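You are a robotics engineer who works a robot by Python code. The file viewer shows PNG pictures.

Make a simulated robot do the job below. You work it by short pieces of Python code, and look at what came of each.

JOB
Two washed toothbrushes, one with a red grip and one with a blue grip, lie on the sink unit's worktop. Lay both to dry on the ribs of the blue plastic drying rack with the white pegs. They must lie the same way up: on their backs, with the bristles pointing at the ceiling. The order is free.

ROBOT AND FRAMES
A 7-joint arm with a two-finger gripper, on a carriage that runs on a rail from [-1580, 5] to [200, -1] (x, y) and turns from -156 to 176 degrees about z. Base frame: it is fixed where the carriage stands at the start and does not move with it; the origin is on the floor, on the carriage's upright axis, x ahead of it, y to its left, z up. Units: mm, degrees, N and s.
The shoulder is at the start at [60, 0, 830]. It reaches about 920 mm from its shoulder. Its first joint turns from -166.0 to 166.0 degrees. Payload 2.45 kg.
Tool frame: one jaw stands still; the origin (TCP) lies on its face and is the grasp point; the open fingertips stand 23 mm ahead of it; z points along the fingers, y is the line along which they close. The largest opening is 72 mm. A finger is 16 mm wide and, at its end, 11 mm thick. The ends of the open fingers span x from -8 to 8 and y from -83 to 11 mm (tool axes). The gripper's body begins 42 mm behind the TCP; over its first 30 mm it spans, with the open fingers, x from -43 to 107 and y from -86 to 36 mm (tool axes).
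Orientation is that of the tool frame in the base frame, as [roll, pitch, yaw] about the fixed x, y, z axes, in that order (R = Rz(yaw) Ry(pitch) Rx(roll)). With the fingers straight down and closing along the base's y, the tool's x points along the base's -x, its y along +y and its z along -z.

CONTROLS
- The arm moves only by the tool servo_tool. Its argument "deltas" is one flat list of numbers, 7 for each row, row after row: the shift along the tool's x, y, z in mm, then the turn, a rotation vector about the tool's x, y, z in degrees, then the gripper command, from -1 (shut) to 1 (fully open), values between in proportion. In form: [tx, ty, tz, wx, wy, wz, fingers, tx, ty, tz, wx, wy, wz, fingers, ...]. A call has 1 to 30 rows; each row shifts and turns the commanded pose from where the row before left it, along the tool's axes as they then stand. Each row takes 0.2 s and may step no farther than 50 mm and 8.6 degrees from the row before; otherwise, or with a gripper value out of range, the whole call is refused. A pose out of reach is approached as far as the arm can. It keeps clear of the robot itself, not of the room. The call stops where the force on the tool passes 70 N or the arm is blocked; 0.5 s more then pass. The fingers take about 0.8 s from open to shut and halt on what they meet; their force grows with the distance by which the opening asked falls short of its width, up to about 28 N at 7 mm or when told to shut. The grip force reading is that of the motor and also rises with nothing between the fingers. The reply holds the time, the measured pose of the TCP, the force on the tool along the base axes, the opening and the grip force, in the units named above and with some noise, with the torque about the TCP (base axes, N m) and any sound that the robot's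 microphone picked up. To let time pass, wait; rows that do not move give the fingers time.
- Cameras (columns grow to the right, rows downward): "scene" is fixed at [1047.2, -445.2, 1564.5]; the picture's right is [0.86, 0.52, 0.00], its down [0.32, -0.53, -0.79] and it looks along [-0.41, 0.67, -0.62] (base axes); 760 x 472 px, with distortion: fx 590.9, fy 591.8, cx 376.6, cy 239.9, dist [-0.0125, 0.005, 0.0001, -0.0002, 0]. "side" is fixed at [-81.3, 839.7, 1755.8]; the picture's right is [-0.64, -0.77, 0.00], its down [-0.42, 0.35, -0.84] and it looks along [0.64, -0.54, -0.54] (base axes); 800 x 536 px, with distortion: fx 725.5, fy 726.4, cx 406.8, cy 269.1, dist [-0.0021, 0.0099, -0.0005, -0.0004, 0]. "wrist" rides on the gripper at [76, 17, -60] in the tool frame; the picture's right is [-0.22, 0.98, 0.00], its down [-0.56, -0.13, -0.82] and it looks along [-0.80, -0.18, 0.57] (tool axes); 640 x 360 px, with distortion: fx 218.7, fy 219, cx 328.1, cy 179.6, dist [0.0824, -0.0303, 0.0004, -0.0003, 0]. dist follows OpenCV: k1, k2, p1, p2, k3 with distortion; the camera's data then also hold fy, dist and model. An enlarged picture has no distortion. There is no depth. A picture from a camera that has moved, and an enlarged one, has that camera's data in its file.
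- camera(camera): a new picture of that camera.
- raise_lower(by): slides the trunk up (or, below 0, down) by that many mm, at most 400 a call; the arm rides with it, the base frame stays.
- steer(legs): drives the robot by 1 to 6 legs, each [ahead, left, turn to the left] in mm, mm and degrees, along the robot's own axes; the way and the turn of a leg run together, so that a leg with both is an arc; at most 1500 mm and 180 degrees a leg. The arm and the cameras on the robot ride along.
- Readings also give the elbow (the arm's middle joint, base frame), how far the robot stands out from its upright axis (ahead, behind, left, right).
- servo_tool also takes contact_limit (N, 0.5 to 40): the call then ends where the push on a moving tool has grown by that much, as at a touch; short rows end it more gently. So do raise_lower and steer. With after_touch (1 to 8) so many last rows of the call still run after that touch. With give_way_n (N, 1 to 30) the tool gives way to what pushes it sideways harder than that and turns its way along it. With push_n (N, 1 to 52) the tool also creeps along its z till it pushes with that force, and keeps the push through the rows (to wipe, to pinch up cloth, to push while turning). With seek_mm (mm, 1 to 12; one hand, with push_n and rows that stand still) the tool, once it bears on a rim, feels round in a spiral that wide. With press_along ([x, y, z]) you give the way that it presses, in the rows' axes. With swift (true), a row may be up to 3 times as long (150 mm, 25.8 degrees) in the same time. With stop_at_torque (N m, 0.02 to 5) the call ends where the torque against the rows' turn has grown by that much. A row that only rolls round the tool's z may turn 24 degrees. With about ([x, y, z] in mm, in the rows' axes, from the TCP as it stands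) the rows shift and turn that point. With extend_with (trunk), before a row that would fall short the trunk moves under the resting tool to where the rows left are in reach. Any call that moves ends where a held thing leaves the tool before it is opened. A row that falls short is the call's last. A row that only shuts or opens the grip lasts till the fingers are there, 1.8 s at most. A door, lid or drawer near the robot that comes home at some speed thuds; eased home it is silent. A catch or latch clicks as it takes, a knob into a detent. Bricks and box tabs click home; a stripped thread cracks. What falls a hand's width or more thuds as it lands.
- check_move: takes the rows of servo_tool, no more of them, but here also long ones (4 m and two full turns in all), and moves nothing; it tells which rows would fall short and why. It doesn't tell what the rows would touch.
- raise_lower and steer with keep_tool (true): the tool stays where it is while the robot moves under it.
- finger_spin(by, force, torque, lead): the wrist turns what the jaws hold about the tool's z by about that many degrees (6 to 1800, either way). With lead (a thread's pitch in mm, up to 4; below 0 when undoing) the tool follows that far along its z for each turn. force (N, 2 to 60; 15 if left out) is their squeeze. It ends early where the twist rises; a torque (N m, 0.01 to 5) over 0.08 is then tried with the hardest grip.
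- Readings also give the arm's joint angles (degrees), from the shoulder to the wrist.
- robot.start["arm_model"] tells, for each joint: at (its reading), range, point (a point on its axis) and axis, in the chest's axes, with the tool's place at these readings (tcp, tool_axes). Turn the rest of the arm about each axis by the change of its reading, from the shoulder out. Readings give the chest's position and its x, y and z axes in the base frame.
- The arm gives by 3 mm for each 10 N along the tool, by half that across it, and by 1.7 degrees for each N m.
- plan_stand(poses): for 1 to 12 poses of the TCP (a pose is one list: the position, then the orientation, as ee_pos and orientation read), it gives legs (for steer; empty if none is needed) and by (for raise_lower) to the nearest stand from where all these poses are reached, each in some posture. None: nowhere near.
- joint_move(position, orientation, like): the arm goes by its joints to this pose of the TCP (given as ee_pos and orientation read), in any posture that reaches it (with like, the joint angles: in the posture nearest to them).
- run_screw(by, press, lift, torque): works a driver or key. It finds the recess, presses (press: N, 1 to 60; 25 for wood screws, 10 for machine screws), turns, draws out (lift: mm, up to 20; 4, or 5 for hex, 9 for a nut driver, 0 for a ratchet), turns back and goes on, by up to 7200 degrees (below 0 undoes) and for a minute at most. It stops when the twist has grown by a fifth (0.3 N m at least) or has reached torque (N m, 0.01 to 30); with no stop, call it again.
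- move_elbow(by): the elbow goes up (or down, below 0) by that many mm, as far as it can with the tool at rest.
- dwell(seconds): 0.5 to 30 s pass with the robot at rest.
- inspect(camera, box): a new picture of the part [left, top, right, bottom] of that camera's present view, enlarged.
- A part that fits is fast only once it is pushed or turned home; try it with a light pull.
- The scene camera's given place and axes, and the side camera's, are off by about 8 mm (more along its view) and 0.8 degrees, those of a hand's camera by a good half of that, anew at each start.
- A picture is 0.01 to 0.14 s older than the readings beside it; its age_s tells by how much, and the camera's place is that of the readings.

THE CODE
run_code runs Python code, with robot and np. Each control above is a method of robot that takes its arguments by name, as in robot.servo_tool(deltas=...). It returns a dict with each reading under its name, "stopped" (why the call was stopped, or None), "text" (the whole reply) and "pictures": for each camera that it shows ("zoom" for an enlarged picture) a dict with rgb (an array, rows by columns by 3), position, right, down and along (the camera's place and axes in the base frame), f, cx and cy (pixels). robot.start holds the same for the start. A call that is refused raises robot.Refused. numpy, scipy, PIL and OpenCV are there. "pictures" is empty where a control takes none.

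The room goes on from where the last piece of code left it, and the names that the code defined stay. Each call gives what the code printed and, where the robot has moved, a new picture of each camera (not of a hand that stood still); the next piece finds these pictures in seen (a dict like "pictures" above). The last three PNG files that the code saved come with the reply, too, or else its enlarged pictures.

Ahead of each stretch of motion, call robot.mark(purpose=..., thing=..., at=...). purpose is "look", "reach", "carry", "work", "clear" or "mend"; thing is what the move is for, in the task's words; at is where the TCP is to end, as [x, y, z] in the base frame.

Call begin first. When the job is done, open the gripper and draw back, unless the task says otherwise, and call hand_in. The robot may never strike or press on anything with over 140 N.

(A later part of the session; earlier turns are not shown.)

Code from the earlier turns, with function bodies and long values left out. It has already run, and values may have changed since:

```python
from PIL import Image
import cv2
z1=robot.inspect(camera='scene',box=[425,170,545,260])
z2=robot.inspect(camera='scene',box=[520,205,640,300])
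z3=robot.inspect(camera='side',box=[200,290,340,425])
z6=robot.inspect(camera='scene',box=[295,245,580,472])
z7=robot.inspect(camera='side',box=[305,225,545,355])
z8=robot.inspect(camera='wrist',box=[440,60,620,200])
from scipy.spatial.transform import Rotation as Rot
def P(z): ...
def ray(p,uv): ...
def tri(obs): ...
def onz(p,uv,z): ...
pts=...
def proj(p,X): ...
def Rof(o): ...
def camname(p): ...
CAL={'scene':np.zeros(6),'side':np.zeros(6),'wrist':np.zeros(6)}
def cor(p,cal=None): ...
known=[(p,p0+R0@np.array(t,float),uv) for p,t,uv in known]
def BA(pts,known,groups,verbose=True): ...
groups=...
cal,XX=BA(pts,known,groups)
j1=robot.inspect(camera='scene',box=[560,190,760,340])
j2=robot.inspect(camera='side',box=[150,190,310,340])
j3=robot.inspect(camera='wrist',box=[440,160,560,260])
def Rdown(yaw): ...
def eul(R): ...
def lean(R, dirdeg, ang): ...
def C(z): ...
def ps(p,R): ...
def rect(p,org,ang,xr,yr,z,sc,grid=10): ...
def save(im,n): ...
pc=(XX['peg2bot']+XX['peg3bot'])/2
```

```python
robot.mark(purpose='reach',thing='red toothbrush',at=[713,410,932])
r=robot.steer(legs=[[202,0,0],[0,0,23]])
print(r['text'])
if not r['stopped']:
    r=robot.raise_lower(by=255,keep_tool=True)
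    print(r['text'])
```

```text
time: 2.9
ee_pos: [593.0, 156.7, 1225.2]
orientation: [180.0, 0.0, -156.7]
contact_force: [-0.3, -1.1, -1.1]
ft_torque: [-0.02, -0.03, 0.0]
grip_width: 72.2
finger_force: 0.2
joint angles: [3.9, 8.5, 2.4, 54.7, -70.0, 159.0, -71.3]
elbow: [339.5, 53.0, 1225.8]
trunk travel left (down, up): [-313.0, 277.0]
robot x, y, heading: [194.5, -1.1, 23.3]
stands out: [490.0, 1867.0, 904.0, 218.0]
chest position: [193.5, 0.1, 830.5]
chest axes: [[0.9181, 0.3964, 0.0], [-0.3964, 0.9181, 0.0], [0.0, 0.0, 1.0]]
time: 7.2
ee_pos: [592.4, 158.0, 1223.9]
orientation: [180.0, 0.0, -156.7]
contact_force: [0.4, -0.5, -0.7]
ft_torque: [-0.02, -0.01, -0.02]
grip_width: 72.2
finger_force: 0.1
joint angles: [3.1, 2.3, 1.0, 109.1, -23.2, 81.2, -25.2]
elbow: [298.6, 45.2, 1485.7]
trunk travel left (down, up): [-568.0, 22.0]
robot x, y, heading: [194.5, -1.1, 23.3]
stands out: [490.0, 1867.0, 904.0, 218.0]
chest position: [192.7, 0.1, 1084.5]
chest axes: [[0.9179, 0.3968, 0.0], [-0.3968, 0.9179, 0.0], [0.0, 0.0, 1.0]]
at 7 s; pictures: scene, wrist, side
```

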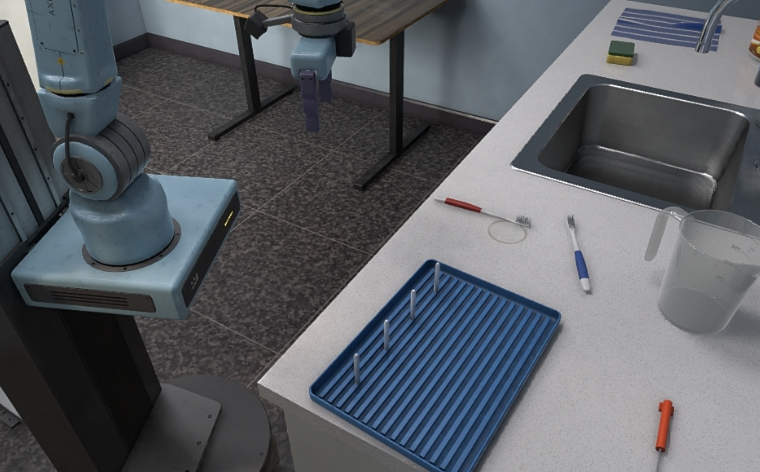

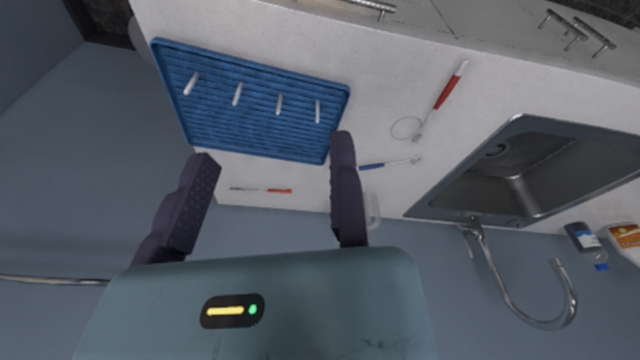

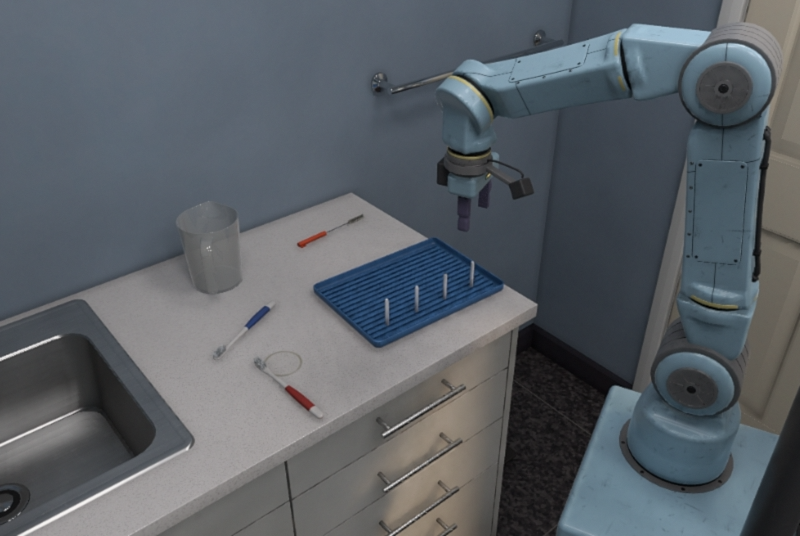

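```python
last=r
def pose(r=None):
    r=r or last
    return np.array(r['ee_pos'],float),Rof(r['orientation'])
def row(pa,Ra,pb,Rb,g):
    return list(Ra.T@(pb-pa))+list(np.degrees(Rot.from_matrix(Ra.T@Rb).as_rotvec()))+[g]
def chk(poses):
    p,R=pose();d=[]
    for pb,Rb in poses:
        pb=np.array(pb,float);d+=row(p,R,pb,Rb,0);p,R=pb,Rb
    return robot.check_move(deltas=[float(v) for v in d])['text']
def ud(a): return np.array([np.cos(np.radians(a)),np.sin(np.radians(a)),0])
cb=XX['blue_butt']+60*ud(115.1);cb[2]=914.5
for a in (6,8,9,10,11,12,14):
    R=lean(Rdown(295.1),25.1,a);p=cb+R@np.array([0,9,-18])
    print(a,p.round(1),chk([(p+R@np.array([0,0,-60]),R),(p,R)]))
print(chk([([712,411,1000],Rdown(183)),([712,411,932],Rdown(183)),([712,411,1020],Rdown(183)),([798,72,1020],Rdown(177)),([798,72,940],Rdown(177))]))
r1=r
h1=robot.inspect(camera='scene',box=[245,55,365,140])
h2=robot.inspect(camera='side',box=[420,155,545,240])
h3=robot.inspect(camera='wrist',box=[140,20,380,170])
print(h3['text'],h3.keys())
```

```text
6 [936.3 340.8 931.5] would fall short: row 1, 2 (row 1: the arm is stretched; short by 4.0 mm and 1.0 degrees; no clear posture reaches the last pose from here; it does with the tool turned by [13.0, -27.0, 0.0] degrees about the base axes; with extend_with the robot looks for a place from which the rows are in reach)
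8 [935.8 340.6 931.1] every row is in reach
9 [935.6 340.5 930.9] every row is in reach
10 [935.3 340.3 930.7] every row is in reach
11 [935.  340.2 930.5] every row is in reach
12 [934.8 340.1 930.2] every row is in reach
14 [934.3 339.9 929.8] every row is in reach
every row is in reach
2.48 times; it has an f, cx and cy of its own dict_keys(['stopped', 'text', '2.48 times; it has an f, cx and cy of its own', 'pictures'])
at 7 s; pictures: scene, wrist, side, 054_zoom.png, 055_zoom.png, 056_zoom.png
```

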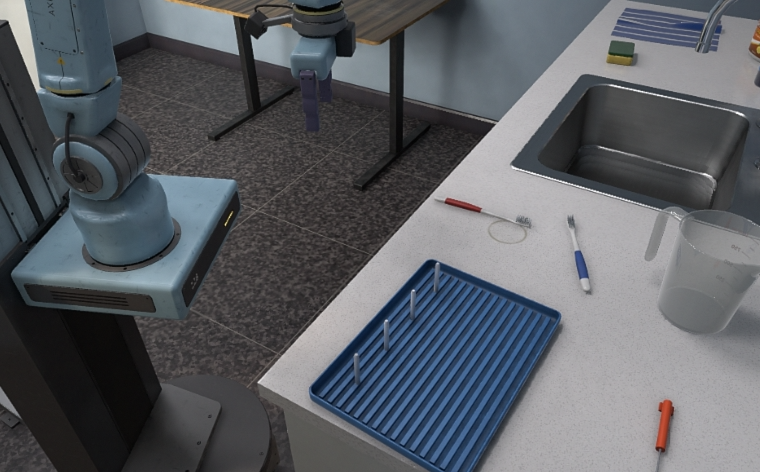

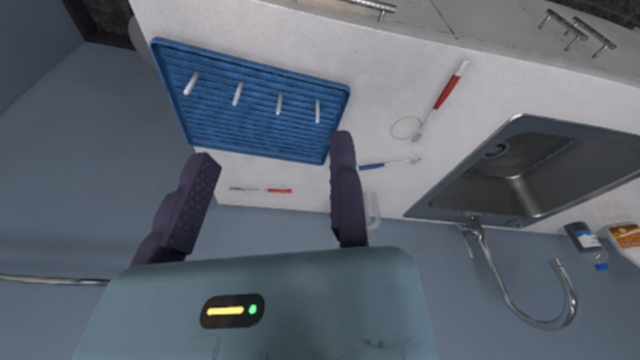

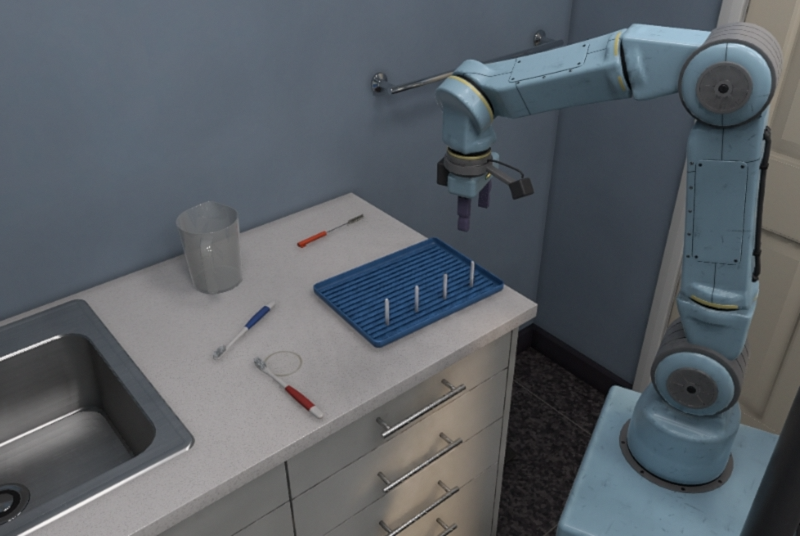

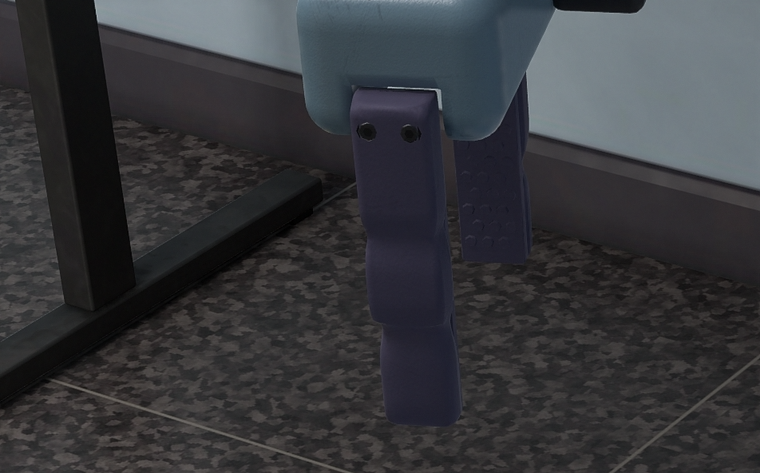

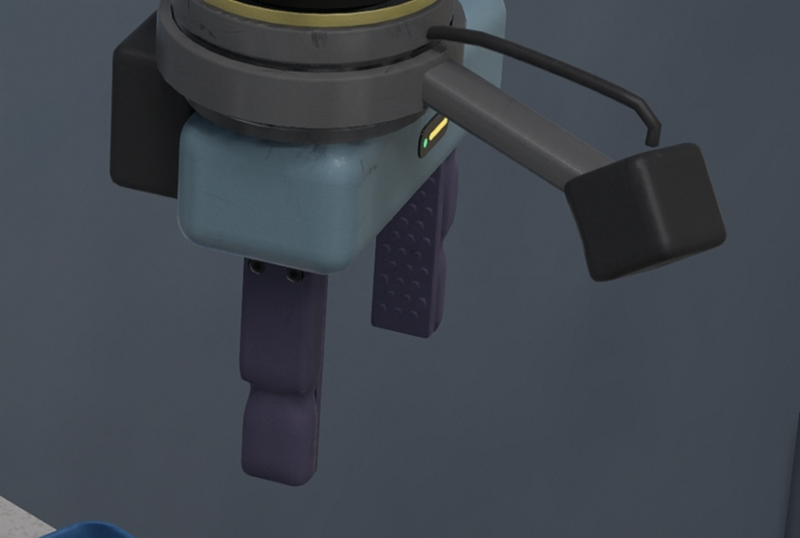

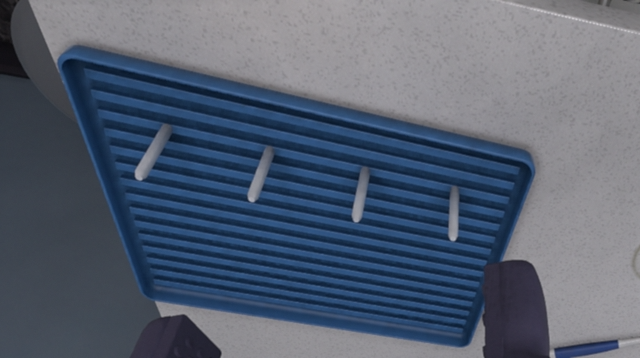

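```python
p1,R1=pose(r1)
for p,t,uv in [(P(h1),[8,0,23],(463,262)),(P(h1),[-8,0,23],(527,263)),(P(h2),[-8,-72,23],(372,325)),(P(h2),[8,-72,23],(431,338))]:
    X=p1+R1@np.array(t,float);print(proj(cor(p),X),uv);known.append((p,X,uv))
for n,uv in dict(peg4top=(140,176),peg3top=(253,198),peg2top=(357,218),peg1top=(453,237),peg4bot=(167,128),peg3bot=(270,150),peg2bot=(365,170),peg1bot=(455,189)).items():
    print(n,proj(C(h3),XX[n]),uv);pts[n].append((P(h3),uv))
cal,XX=BA(pts,known,groups);CAL.update(cal)
```

```text
[[463.67591093 252.4726112 ]] (463, 262)
[[527.40518251 255.44103942]] (527, 263)
[[361.88387781 321.03953991]] (372, 325)
[[421.39831598 334.72339644]] (431, 338)
peg4top [[133.21673888 173.90701222]] (140, 176)
peg3top [[246.46832772 196.04355484]] (253, 198)
peg2top [[351.54853341 216.42753277]] (357, 218)
peg1top [[448.9654744  235.23073557]] (453, 237)
peg4bot [[161.94560506 123.66016708]] (167, 128)
peg3bot [[265.82138201 147.06419124]] (270, 150)
peg2bot [[362.03038296 167.44038792]] (365, 170)
peg1bot [[451.74196016 186.38994799]] (455, 189)
cost 23.928066100314798
scene [-1.93 -0.46  3.07 -0.71 -0.49  0.43]
side [ 0.26 -1.17 -6.74 -0.62 -0.05 -0.02]
wrist [ -3.05  -2.77 -14.62  -0.2    0.43  -0.1 ]
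peg1top [769.7 173.8 973.8] [1.2 0.9 1.1] [0.1, 0.5, 0.4, 0.2]
peg2top [766.2 103.9 973.6] [1.2 0.9 1.1] [0.2, 0.3, 0.7, 0.6]
peg3top [762.8  33.7 973.5] [1.2 1.  1.1] [0.0, 0.5, 0.4, 0.7]
peg4top [759.1 -36.4 973.5] [1.2 1.1 1.1] [0.1, 0.3, 0.3]
peg1bot [769.9 174.2 915.6] [1.3 1.  1.2] [0.2, 0.7, 0.7, 0.2]
peg2bot [766.6 103.8 915.6] [1.3 1.  1.2] [0.1, 0.6, 0.7, 0.5]
peg3bot [763.   33.6 915.7] [1.3 1.1 1.2] [0.3, 0.0, 0.4, 0.2]
peg4bot [759.2 -37.2 915.2] [1.3 1.2 1.2] [0.4, 0.5, 0.6]
corner [ 637.7 -101.9  906.3] [1.2 1.1 1.2] [0.5, 0.4, 0.7]
red_butt [650.4 404.7 912. ] [1.8 1.8 2.1] [0.8, 0.3, 0.8]
red_g0 [675.9 405.  916.4] [1.8 1.8 1.8] [1.0, 1.1, 0.7]
red_g1 [746.  409.6 915.9] [1.9 1.8 1.9] [1.0, 0.9, 0.9]
red_tip [840.3 413.9 911.8] [2.4 2.9 2.7] [1.2, 1.2]
blue_butt [973.3 297.2 911.7] [2.4 1.9 2.2] [0.7, 0.6, 0.9]
blue_g0 [962.1 319.1 916.4] [2.3 1.9 1.9] [1.2, 0.9, 1.9]
blue_g1 [932.5 382.4 915.9] [2.3 2.  1.9] [1.1, 0.1, 1.2]
blue_tip [894.  468.6 910.4] [3.2 2.1 2.8] [0.7, 0.7]
rack_NW [731.5 227.5 924.2] [1.8 1.6 1.6] [0.3, 0.5, 0.3]
rack_NE [953.9 216.7 924.3] [2.3 1.9 1.7] [0.9, 1.0, 1.6]
rack_SW [715.  -84.1 924.4] [2.1 2.1 1.7] [0.2, 0.2]
scene [[531.8 311.6]] (533, 309)
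scene [[495.1 298.8]] (497, 296)
scene [[334.6 417.7]] (330, 422)
side [[374.7 331.1]] (377, 331)
side [[427.  354.2]] (427, 353)
side [[259.7 445.2]] (257, 447)
wrist [[195.2  91.7]] (192, 95)
wrist [[230.9 128.3]] (227, 130)
wrist [[463.   48.1]] (470, 49)
scene [[461.7 259.4]] (463, 262)
scene [[525.1 262.7]] (527, 263)
side [[371.4 321.1]] (372, 325)
side [[430.4 334.7]] (431, 338)
at 7 s; pictures: none, as the robot has not moved
```

```python
from scipy.spatial.transform import Slerp
from math import comb
def gcmd(w): return float(np.clip(w/36-1,-1,1))
def bez(ctrl,n=400):
    ctrl=np.array(ctrl,float);k=len(ctrl)-1;t=np.linspace(0,1,n)[:,None]
    return sum(comb(k,i)*t**i*(1-t)**(k-i)*ctrl[i] for i in range(k+1))
def plan(curve,Ra,Rb,n,ga,gb,rot=(0,1),grip=(0,1),ease=True):
    L=np.r_[0,np.cumsum(np.linalg.norm(np.diff(curve,axis=0),axis=1))]
    sl=Slerp([0,1],Rot.from_matrix([Ra,Rb]));out=[]
    for i in range(1,n+1):
        t=i/n;s=(0.5-0.5*np.cos(np.pi*t)) if ease else t
        p=np.array([np.interp(s*L[-1],L,curve[:,k]) for k in range(3)])
        tr=np.clip((t-rot[0])/(rot[1]-rot[0]),0,1);tr=0.5*tr+0.5*(0.5-0.5*np.cos(np.pi*tr))
        tg=np.clip((t-grip[0])/(grip[1]-grip[0]),0,1)
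        out.append((p,sl(float(np.clip(tr,0,1))).as_matrix(),ga+(gb-ga)*tg))
    return out
def rows(path,p,R):
    d=[]
    for pb,Rb,g in path:
        d.append(row(p,R,pb,Rb,g));p,R=pb,Rb
    d=np.array(d,float)
    print('rows',len(d),'max step',np.linalg.norm(d[:,:3],axis=1).max().round(1),np.linalg.norm(d[:,3:6],axis=1).max().round(1))
    return d.ravel().tolist()
p,R=pose()
Rr=Rdown(183.2);tgt=np.array([709.8,418.5,968])
path=plan(bez([p,tgt+[-10,-20,130],tgt]),R,Rr,16,1,gcmd(32),rot=(0,.85),grip=(.2,.7))
robot.mark(purpose='reach',thing='red toothbrush',at=[710,418,931])
last=robot.servo_tool(deltas=rows(path,p,R));print(last['text']);r2=last
k1=robot.inspect(camera='scene',box=[420,150,540,235])
k2=robot.inspect(camera='side',box=[235,335,365,425])
k3=robot.inspect(camera='wrist',box=[200,0,440,220])
```

```text
rows 16 max step 38.7 1.9
time: 10.7
ee_pos: [710.6, 417.9, 967.8]
orientation: [180.0, -0.2, -176.7]
contact_force: [-0.8, -0.1, 0.1]
ft_torque: [-0.03, 0.01, 0.0]
grip_width: 33.4
finger_force: 0.0
joint angles: [-15.9, 49.1, 2.0, 79.6, -18.1, 60.3, 22.3]
elbow: [506.5, 235.0, 1319.8]
joints allow a turn about the tool's z of: [250.0, -220.0]
trunk travel left (down, up): [-568.0, 22.0]
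robot x, y, heading: [194.5, -1.1, 23.3]
stands out: [699.0, 1867.0, 904.0, 219.0]
chest position: [192.7, 0.1, 1084.5]
chest axes: [[0.9179, 0.3968, -0.0001], [-0.3968, 0.9179, -0.0001], [0.0001, 0.0001, 1.0]]
at 11 s; pictures: scene, wrist, side, 059_zoom.png, 060_zoom.png, 061_zoom.png
```

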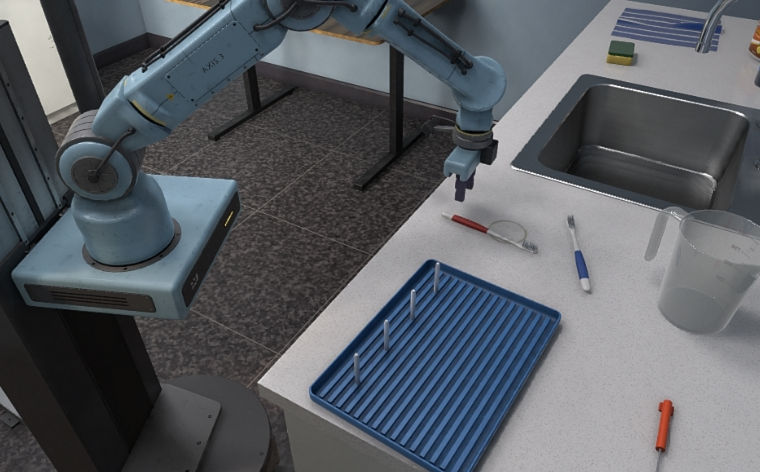

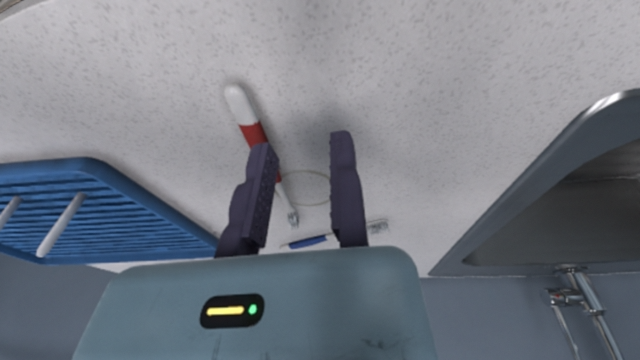

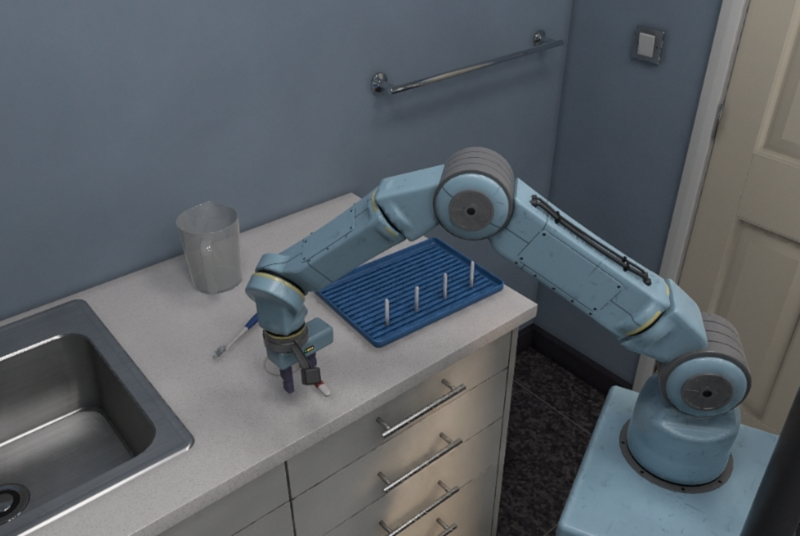

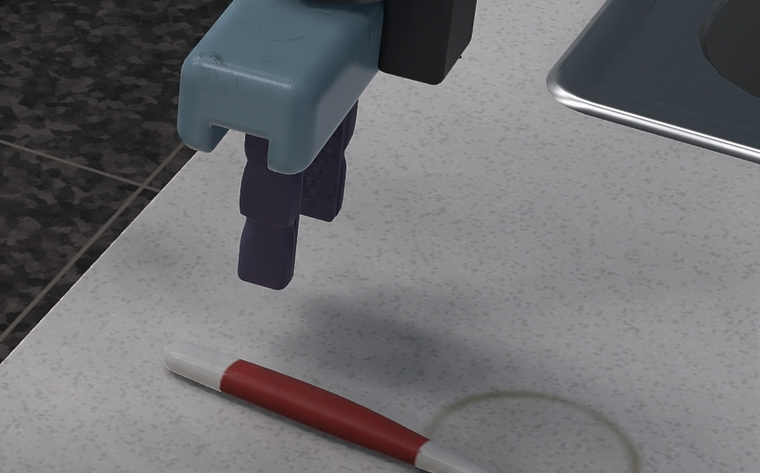

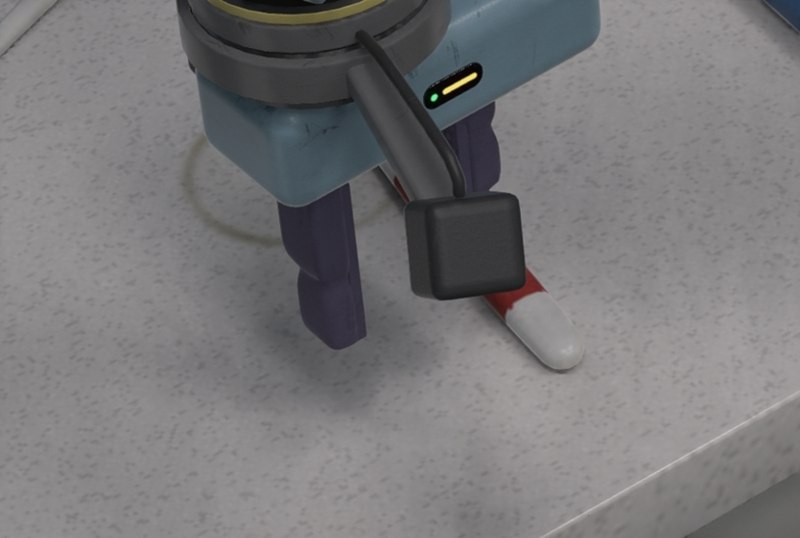

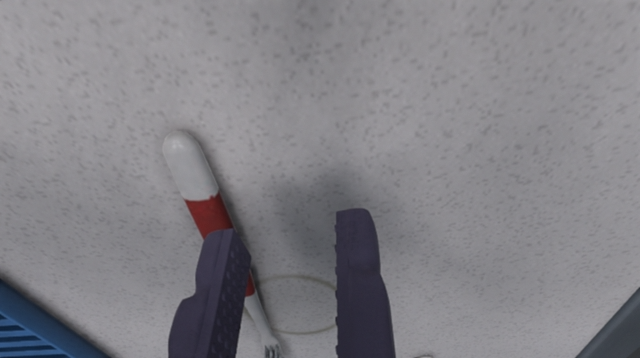

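```python
m1=robot.inspect(camera='scene',box=[432,190,548,266])
m2=robot.inspect(camera='wrist',box=[210,70,330,235])
m3=robot.inspect(camera='scene',box=[520,205,640,300])
```

```text
at 11 s; pictures: 063_zoom.png, 064_zoom.png, 065_zoom.png
```

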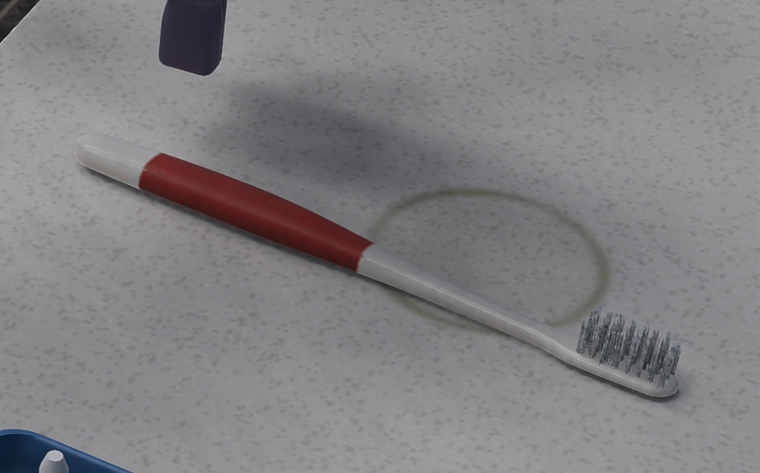

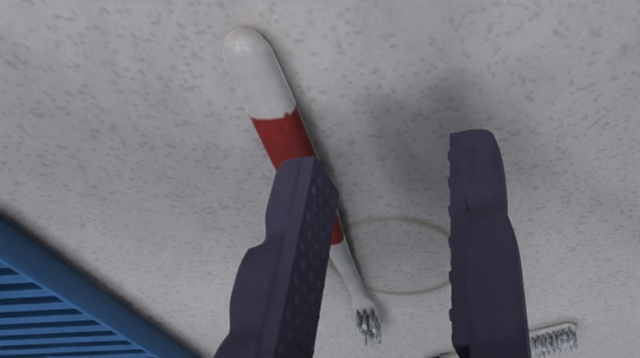

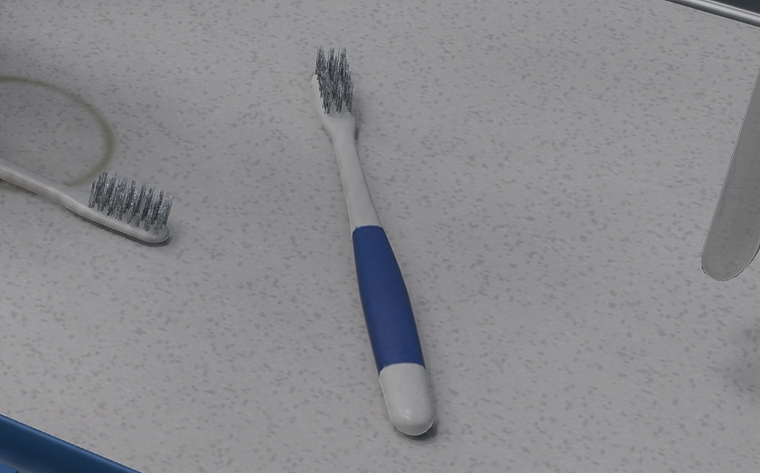

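```python
p2,R2=pose(r2)
for p,t,uv in [(P(k1),[-8,0,23],(333,222)),(P(k2),[8,0,23],(366,336))]:
    X=p2+R2@np.array(t,float);print(proj(cor(p),X),uv);known.append((p,X,uv))
n1=robot.inspect(camera='wrist',box=[100,0,300,150])
n2=robot.inspect(camera='wrist',box=[340,30,560,200])
n3=robot.inspect(camera='scene',box=[385,200,495,275])
n4=robot.inspect(camera='side',box=[220,375,350,462])
n5=robot.inspect(camera='side',box=[295,335,425,422])
ims=[rect(C(z),[0,0],0,(630,830),(260,480),907,2.2,grid=20) for z in (k1,k2,k3,n3,n5,n1)]
save(np.vstack([np.hstack(ims[:3]),np.hstack(ims[3:])]),'rr.png')
```

```text
[[331.99787967 225.58650019]] (333, 222)
[[376.1579996  322.07849213]] (366, 336)
at 11 s; pictures: rr.png
```

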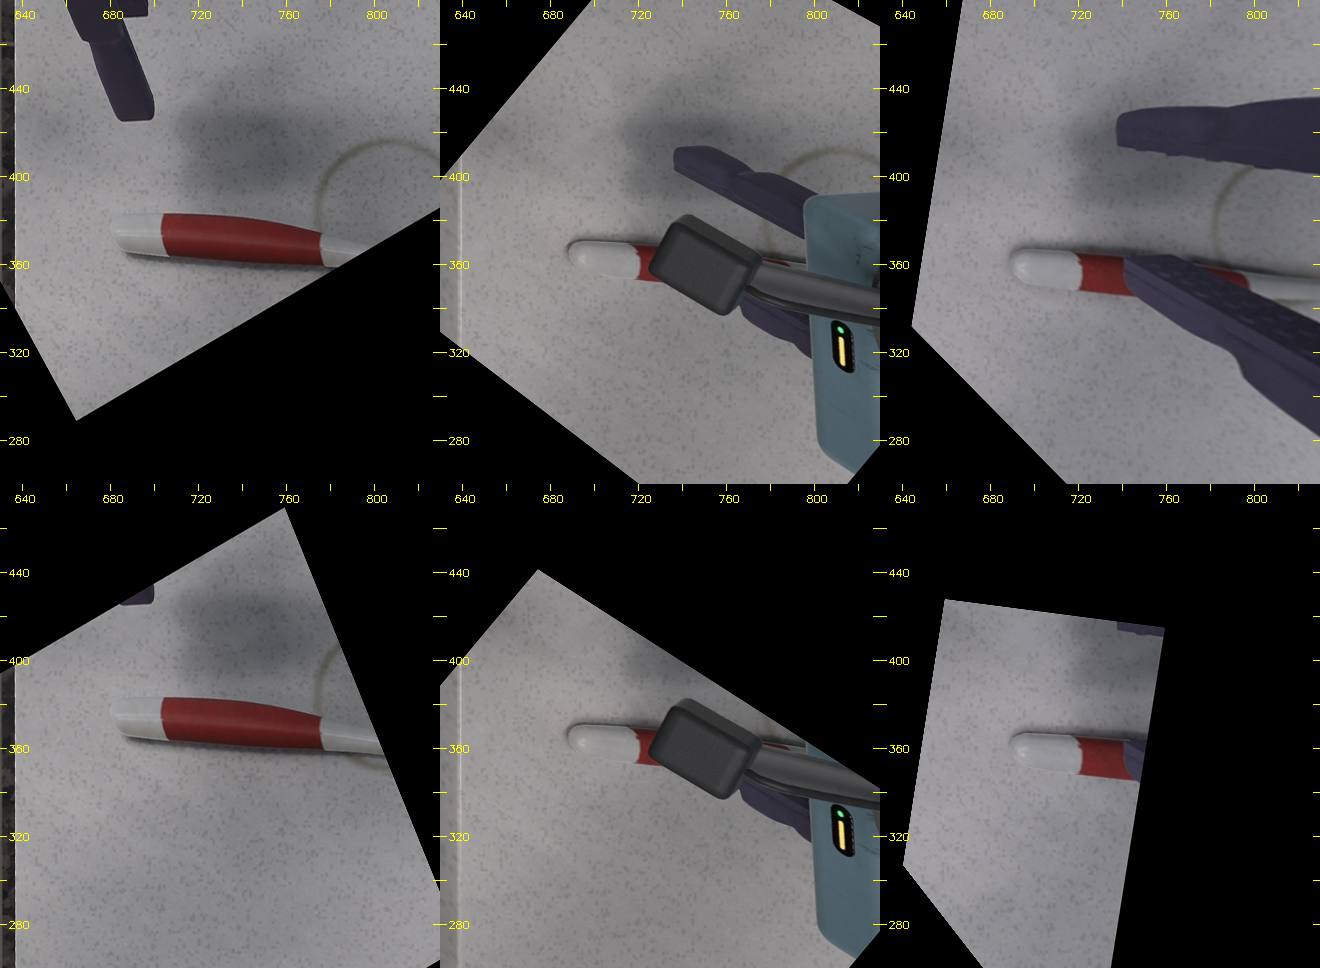

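```python
def patch(p,c,h,z,sc=3):
    xs=np.arange(-h*sc,h*sc+1)/sc
    gx,gy=np.meshgrid(c[0]+xs,c[1]+xs)
    W=np.stack([gx,gy,np.full(gx.shape,z)],2).reshape(-1,3)
    D=W-p['position'];zz=D@p['along'];uv=np.c_[D@p['right']/zz*p['f']+p['cx'],D@p['down']/zz*p['f']+p['cy']]
    H,Wd=p['rgb'].shape[:2]
    if zz.min()<=0 or uv.min()<0 or uv[:,0].max()>Wd-1 or uv[:,1].max()>H-1: return None
    uv=uv.reshape(gx.shape+(2,)).astype(np.float32)
    g=cv2.remap(p['rgb'].astype(np.float32).mean(2),uv[...,0],uv[...,1],cv2.INTER_CUBIC)
    g=cv2.GaussianBlur(g,(0,0),1.2)/cv2.GaussianBlur(g,(0,0),6)-1
    return np.clip(g,-.08,.08)
def match(pa,pb,c,z,h=11,s=8):
    a=patch(pa,c,h,z);b=patch(pb,c,h+s,z)
    if a is None or b is None or a.std()>0.028: return None
    m=cv2.matchTemplate(b,a,cv2.TM_CCOEFF_NORMED);_,v,_,l=cv2.minMaxLoc(m)
    if v<0.6: return None
    return np.array([c[0]+l[0]/3-s,c[1]+l[1]/3-s,z]),v
sp={}
def addsp(tag,refs,others,xs,ys,z=907):
    for x in xs:
        for y in ys:
            for ref in refs:
                obs=[]
                for grp in others:
                    for o in grp:
                        m=match(C(ref),C(o),(x,y),z)
                        if m is not None:
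                            obs.append((P(o),tuple(proj(C(o),m[0])[0])));break
                if obs:
                    sp[f'sp{tag}{x}_{y}']=[(P(ref),tuple(proj(C(ref),np.array([x,y,z],float))[0]))]+obs;break
addsp('a',[k1,n3,m1],[[k2,n4,n5],[k3,n1,n2]],range(665,800,30),range(300,520,40))
addsp('b',[z2],[[z3,j2]],range(860,1040,50),range(290,480,50))
print({k:[camname(p) for p,_ in v] for k,v in sp.items()})
pp={k:v for k,v in pts.items() if k.startswith(('peg','corner','blue'))};pp.update(sp)
cal,X2=BA(pp,known,groups[:2]+[list(sp)])
```

```text
{'spa665_300': ['scene', 'side'], 'spa665_340': ['scene', 'side'], 'spa665_380': ['scene', 'side'], 'spa665_420': ['scene', 'side'], 'spa695_300': ['scene', 'side', 'wrist'], 'spa695_340': ['scene', 'side', 'wrist'], 'spa725_300': ['scene', 'side', 'wrist'], 'spa725_340': ['scene', 'wrist'], 'spa725_460': ['scene', 'side', 'wrist'], 'spa725_500': ['scene', 'side', 'wrist'], 'spa755_300': ['scene', 'side', 'wrist'], 'spa755_460': ['scene', 'side', 'wrist'], 'spa755_500': ['scene', 'side', 'wrist'], 'spa785_300': ['scene', 'side'], 'spa785_420': ['scene', 'side'], 'spa785_460': ['scene', 'side', 'wrist'], 'spa785_500': ['scene', 'wrist'], 'spb860_290': ['scene', 'side'], 'spb860_340': ['scene', 'side'], 'spb860_390': ['scene', 'side'], 'spb860_440': ['scene', 'side'], 'spb910_290': ['scene', 'side'], 'spb910_340': ['scene', 'side'], 'spb910_390': ['scene', 'side'], 'spb960_390': ['scene', 'side'], 'spb960_440': ['scene', 'side'], 'spb1010_340': ['scene', 'side'], 'spb1010_390': ['scene', 'side'], 'spb1010_440': ['scene', 'side']}
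cost 31.351777401519612
scene [-4.1  -2.17  5.42 -0.78 -0.4   0.43]
side [ 1.48 -2.05 -0.11 -0.62 -0.04  0.06]
wrist [ -2.7   -4.2  -15.51  -0.45   0.32  -0.14]
peg1top [768.8 172.8 975.3] [0.8 0.7 0.7] [0.1, 0.7, 0.6, 0.5]
peg2top [765.4 103.2 975.1] [0.8 0.7 0.7] [0.2, 0.4, 0.8, 0.9]
peg3top [762.   33.2 975. ] [0.9 0.7 0.7] [0.1, 0.5, 0.6, 0.9]
peg4top [758.2 -36.5 974.9] [1.  0.8 0.8] [0.1, 0.3, 0.3]
peg1bot [769.2 173.2 917.4] [0.8 0.7 0.8] [0.3, 0.8, 0.4, 0.4]
peg2bot [765.8 103.  917.3] [0.9 0.7 0.8] [0.1, 0.6, 0.5, 0.2]
peg3bot [762.3  33.1 917.4] [0.9 0.7 0.8] [0.2, 0.1, 0.1, 0.2]
peg4bot [758.4 -37.3 916.9] [1.  0.8 0.8] [0.4, 0.5, 0.7]
corner [ 637.3 -101.9  907.8] [1.  0.8 0.9] [0.6, 0.6, 1.1]
blue_butt [971.9 295.2 913.9] [1.8 1.6 1.8] [0.8, 0.7, 0.9]
blue_g0 [960.7 317.  918.5] [1.8 1.6 1.8] [1.3, 0.8, 1.8]
blue_g1 [931.2 380.  918.1] [1.8 1.6 1.7] [1.2, 0.4, 1.2]
blue_tip [892.5 465.6 912.6] [2.9 1.8 2.5] [1.0, 1.0]
spa665_300 [666.  296.6 910.5] [0.7 0.8 0.8] [0.1, 0.1]
spa665_340 [666.2 336.1 910.6] [0.7 0.8 0.8] [0.1, 0.1]
spa665_380 [666.3 375.6 910.7] [0.8 0.8 0.8] [0.0, 0.0]
spa665_420 [666.5 415.3 910.7] [0.8 0.8 0.8] [0.1, 0.1]
spa695_300 [695.9 296.6 910.5] [0.7 0.7 0.7] [0.1, 0.4, 0.4]
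spa695_340 [696.  336.  910.6] [0.7 0.7 0.8] [0.0, 0.2, 0.2]
spa725_300 [725.6 296.4 910.6] [0.7 0.7 0.7] [0.1, 0.3, 0.3]
spa725_340 [725.8 335.5 910.8] [0.8 0.8 0.8] [0.1, 0.1]
spa725_460 [726.1 454.7 910.8] [0.8 0.7 0.8] [0.0, 0.0, 0.0]
spa725_500 [726.1 494.2 910.9] [0.8 0.7 0.8] [0.1, 0.1, 0.1]
spa755_300 [755.5 296.4 910.7] [0.7 0.7 0.7] [0.1, 0.3, 0.3]
spa755_460 [755.9 454.7 910.9] [0.8 0.7 0.8] [0.0, 0.0, 0.0]
spa755_500 [755.9 494.1 911. ] [0.8 0.7 0.8] [0.1, 0.1, 0.1]
spa785_300 [785.2 296.7 910.5] [0.8 0.8 0.8] [0.1, 0.1]
spa785_420 [785.6 414.7 910.9] [0.8 0.8 0.8] [0.1, 0.1]
spa785_460 [785.7 454.6 910.9] [0.8 0.7 0.8] [0.0, 0.0, 0.0]
spa785_500 [785.8 494.  911. ] [0.9 0.8 0.8] [0.0, 0.0]
spb860_290 [859.7 286.7 910.5] [0.9 0.9 0.8] [0.1, 0.1]
spb860_340 [859.7 336.2 910.6] [0.9 0.9 0.8] [0.0, 0.0]
spb860_390 [859.9 385.6 910.7] [0.9 0.9 0.8] [0.0, 0.0]
spb860_440 [860.  435.  910.8] [0.9 0.9 0.8] [0.0, 0.0]
spb910_290 [909.3 286.7 910.5] [0.9 0.9 0.8] [0.1, 0.1]
spb910_340 [909.4 336.1 910.6] [0.9 0.9 0.8] [0.0, 0.0]
spb910_390 [909.5 385.5 910.7] [0.9 0.9 0.8] [0.0, 0.0]
spb960_390 [959.1 385.7 910.6] [0.9 1.  0.9] [0.0, 0.0]
spb960_440 [959.2 434.9 910.8] [1.  1.  0.9] [0.1, 0.1]
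spb1010_340 [1008.8  336.3  910.6] [1.  1.1 0.9] [0.0, 0.0]
spb1010_390 [1008.8  385.7  910.7] [1.  1.1 0.9] [0.0, 0.0]
spb1010_440 [1008.9  435.1  910.8] [1.  1.1 0.9] [0.0, 0.0]
scene [[531.3 312.4]] (533, 309)
scene [[494.3 299.5]] (497, 296)
scene [[333.4 419.2]] (330, 422)
side [[377.1 331.3]] (377, 331)
side [[429.8 354.4]] (427, 353)
side [[261.8 446.3]] (257, 447)
wrist [[196.8  95.1]] (192, 95)
wrist [[232.2 131.1]] (227, 130)
wrist [[462.5  52.6]] (470, 49)
scene [[464.3 259.9]] (463, 262)
scene [[528.  263.3]] (527, 263)
side [[367.8 322.5]] (372, 325)
side [[427.1 336.1]] (431, 338)
scene [[334.4 226.4]] (333, 222)
side [[368.3 331.2]] (366, 336)
at 11 s; pictures: none, as the robot has not moved
```

```python
CAL.update(cal);XX.update(X2)
rb,e=tri([(C(m1),(77,149)),(C(m2),(238,34)),(C(k2),(574,362))]);print(rb,e)
rt=onz(C(m1),(678,386),913);print(rt,np.linalg.norm(rt-rb),np.degrees(np.arctan2(*(rt-rb)[1::-1])))
ra=np.degrees(np.arctan2(*(rt-rb)[1::-1]))
save(np.vstack([rect(C(z),rb,ra,(-15,205),(-22,22),916.5,4.5) for z in (m1,k2,m2)]),'r_red.png')
save(np.vstack([rect(C(z),XX['blue_butt'],115,(-15,205),(-22,22),916.5,4.5) for z in (m3,z3,z8)]),'r_blue.png')
pc=(XX['peg2bot']+XX['peg3bot'])/2
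save(np.hstack([rect(C(z),pc,-2.92,(-60,200),(-175,175),919,2.4) for z in (z6,z7)]),'r_rack.png')
```

```text
[685.21476837 363.95288379 913.84174864] [0.4, 0.5, 0.3]
[873.71196098 350.03233475 913.        ] 189.01238542955875 -4.223635632599258
at 11 s; pictures: r_red.png, r_blue.png, r_rack.png
```

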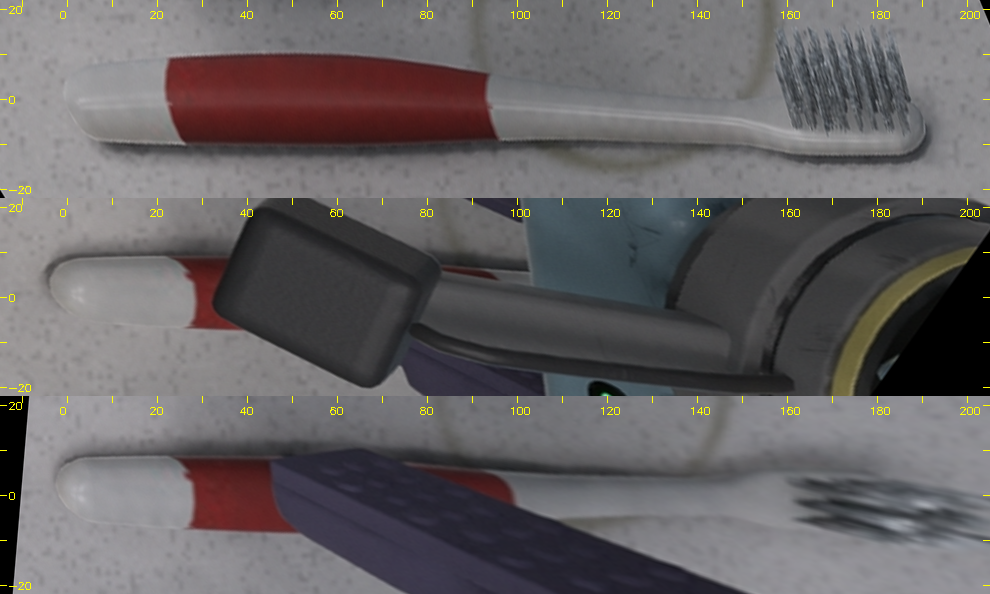

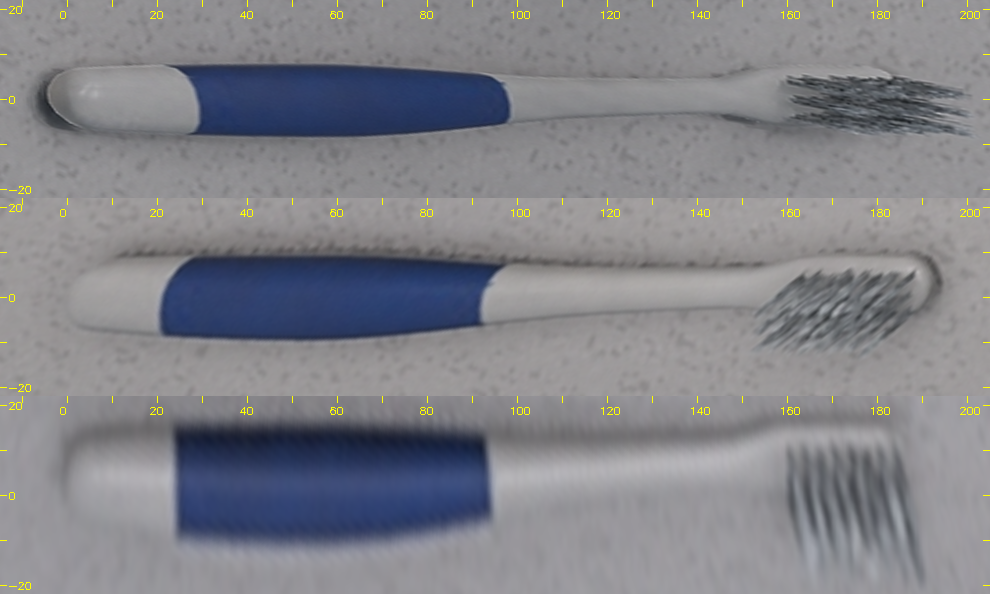

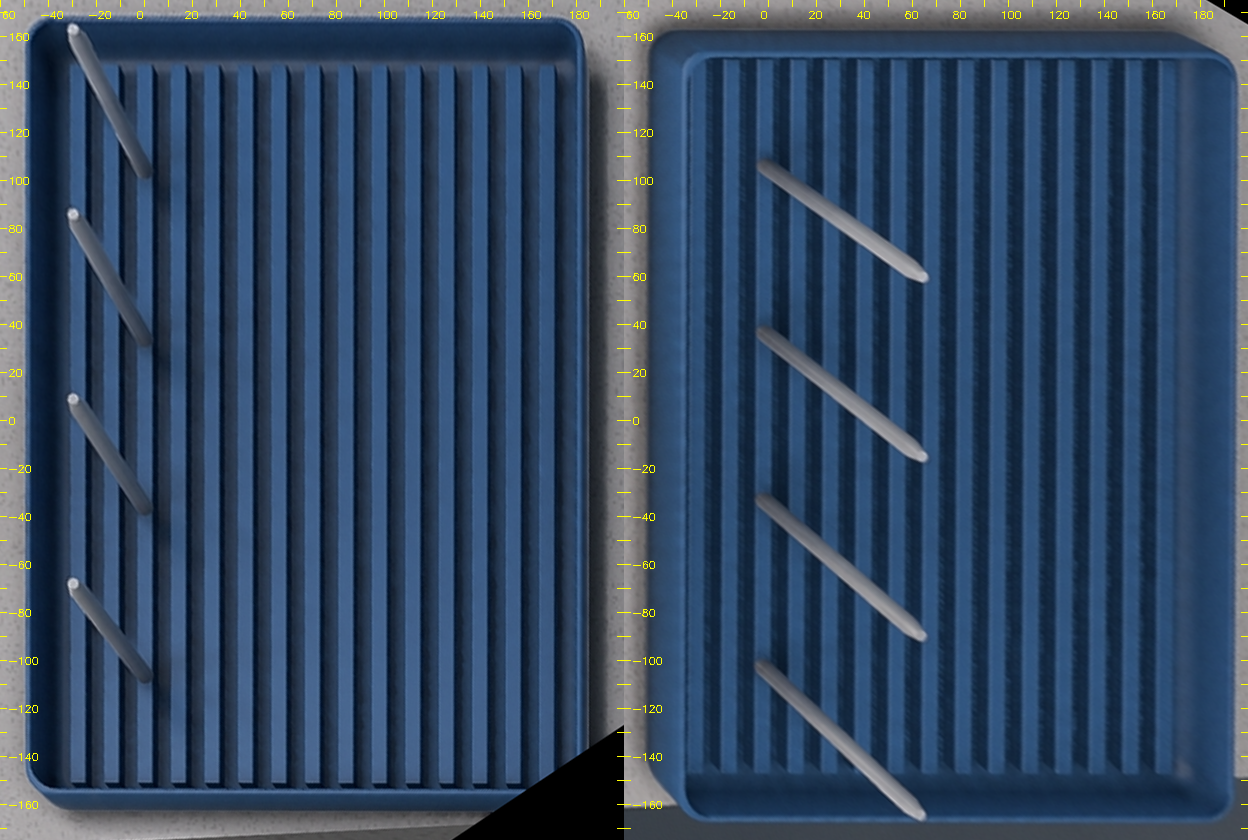

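```python
p,R=pose()
Rr=Rdown(175.4);tgt=np.array([743.8,369.6,934.5])
path=plan(bez([p,[*tgt[:2],965],[*tgt[:2],965],tgt]),R,Rr,9,gcmd(32),gcmd(32),rot=(0,.55))
robot.mark(purpose='reach',thing='red toothbrush',at=tgt.tolist())
last=robot.servo_tool(deltas=rows(path,p,R));print(last['text']);r3=last
k1=robot.inspect(camera='scene',box=[432,185,548,261])
k2=robot.inspect(camera='side',box=[245,335,355,410])
k3=robot.inspect(camera='wrist',box=[240,20,400,220])
```

```text
rows 9 max step 14.1 2.0
time: 12.8
ee_pos: [742.5, 370.4, 935.7]
orientation: [179.8, 0.1, 175.2]
contact_force: [-0.3, -0.6, -1.0]
ft_torque: [0.01, 0.03, -0.04]
grip_width: 33.4
finger_force: 0.0
joint angles: [-10.8, 51.2, 1.4, 81.5, -16.0, 54.9, 26.2]
elbow: [525.4, 216.1, 1309.8]
joints allow a turn about the tool's z of: [240.0, -220.0]
trunk travel left (down, up): [-568.0, 22.0]
robot x, y, heading: [194.5, -1.1, 23.3]
stands out: [709.0, 1867.0, 904.0, 218.0]
chest position: [192.9, 0.2, 1085.1]
chest axes: [[0.9179, 0.3968, 0.0], [-0.3968, 0.9179, 0.0], [0.0, 0.0, 1.0]]
at 13 s; pictures: scene, wrist, side, 072_zoom.png, 073_zoom.png, 074_zoom.png
```

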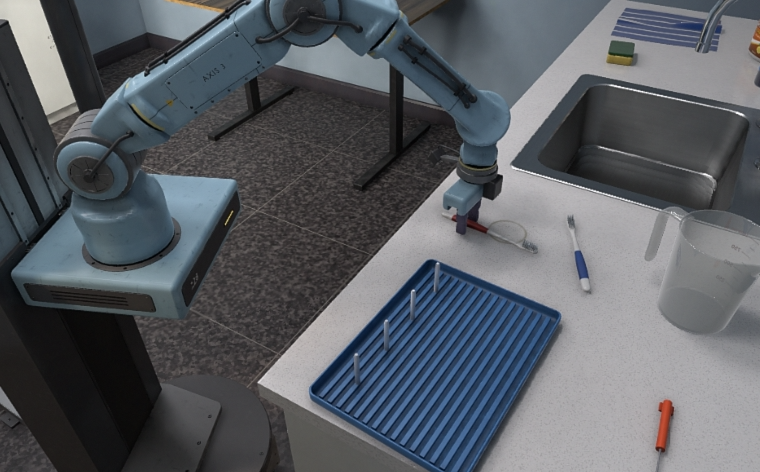

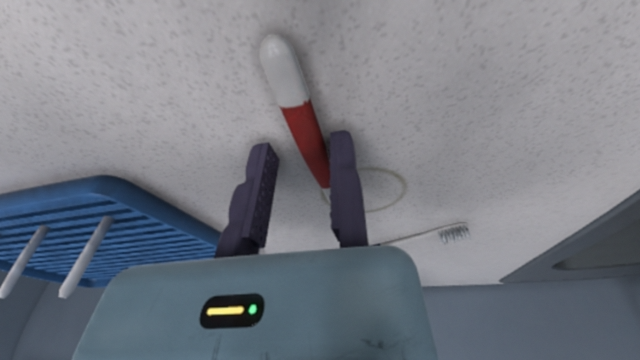

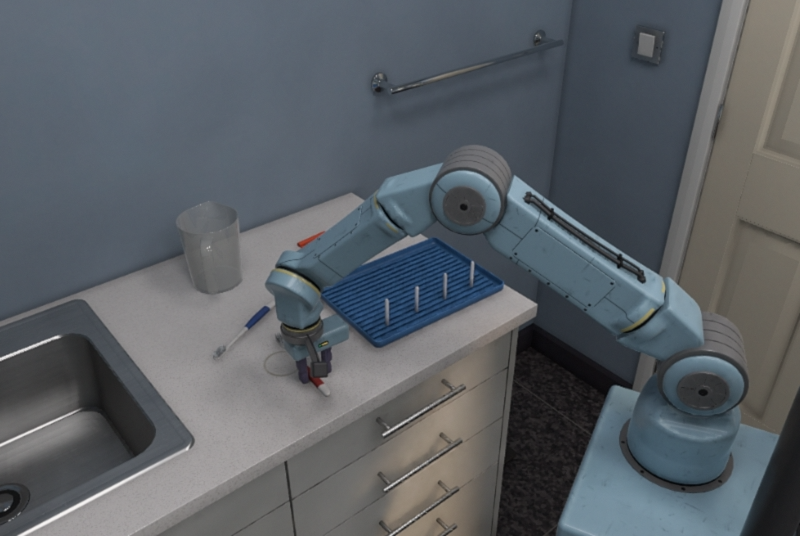

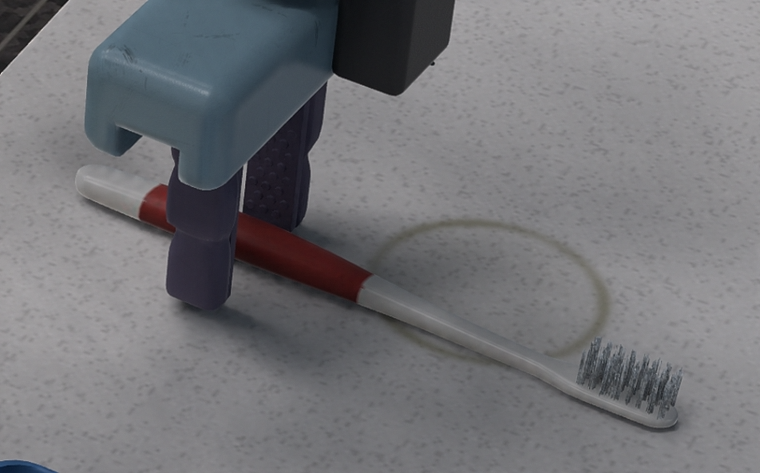

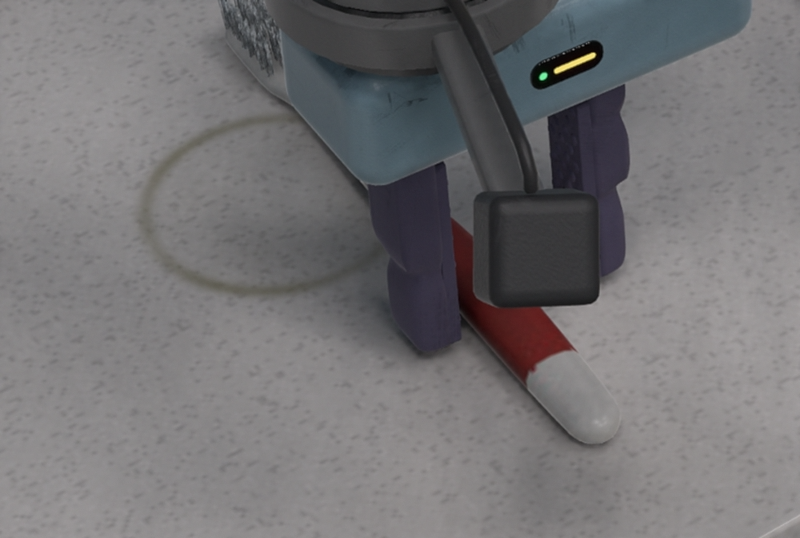

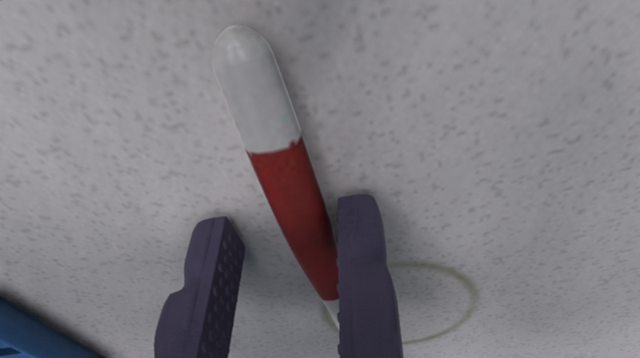

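```python
def tcp_from(obs,R):
    A=np.zeros((3,3));b=np.zeros(3);rs=[]
    for p,t,uv in obs:
        o,d=ray(p,uv);o=o-R@np.array(t,float);rs.append((o,d))
        M=np.eye(3)-np.outer(d,d);A+=M;b+=M@o
    X=np.linalg.solve(A,b);return X.round(1),[round(float(np.linalg.norm(np.cross(X-o,d))),1) for o,d in rs]
p,R=pose()
X,e=tcp_from([(C(k1),[-8,1,23],(291,232)),(C(k2),[8,1,23],(461,340))],R);print(X,e,'tip gap',X[2]-23-910.7)
print('brush centre in tool',R.T@(np.array([743,359.9,915.5])-X))
for i in range(4): 
    c=robot.camera(camera='wrist');print(c['pictures']['wrist']['position'],c['text'][:100])
```

```text
[741.7 371.2 937.3] [0.2, 0.2] tip gap 3.599999999999909
brush centre in tool [ -2.20294878 -11.22762991  21.76481893]
[670.5 393.1 995.8] taken
[670.5 393.1 995.8] taken
[670.5 393.1 995.8] taken
[670.5 393.1 995.8] taken
at 13 s; pictures: none, as the robot has not moved
```

```python
robot.mark(purpose='reach',thing='red toothbrush',at=[742.5,368,933])
d=[0,-1.2,1.4,0,0,0,gcmd(27), 0,-1.1,1.2,0,0,0,gcmd(21), 0,0,0,0,0,0,gcmd(11), 0,0,0,0,0,0,gcmd(11)]
last=robot.servo_tool(deltas=d);print(last['text']);r4=last
k1=robot.inspect(camera='scene',box=[432,185,548,261])
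k2=robot.inspect(camera='side',box=[245,335,355,410])
k3=robot.inspect(camera='wrist',box=[240,20,400,220])
```

```text
time: 13.9
ee_pos: [744.1, 366.3, 933.8]
orientation: [179.8, 0.1, 175.2]
contact_force: [0.0, 0.0, 0.3]
mean force: [0.22, -0.22, 0.71]
ft_torque: [0.0, 0.02, 0.0]
grip_width: 14.6
finger_force: 14.8
joint angles: [-10.5, 51.1, 1.5, 82.2, -15.8, 54.1, 26.3]
elbow: [530.5, 213.1, 1309.5]
joints allow a turn about the tool's z of: [240.0, -220.0]
trunk travel left (down, up): [-568.0, 22.0]
robot x, y, heading: [194.5, -1.1, 23.3]
stands out: [707.0, 1867.0, 904.0, 218.0]
chest position: [192.9, 0.2, 1085.0]
chest axes: [[0.9179, 0.3968, 0.0], [-0.3968, 0.9179, 0.0], [0.0, 0.0, 1.0]]
at 14 s; pictures: scene, wrist, side, 081_zoom.png, 082_zoom.png, 083_zoom.png
```

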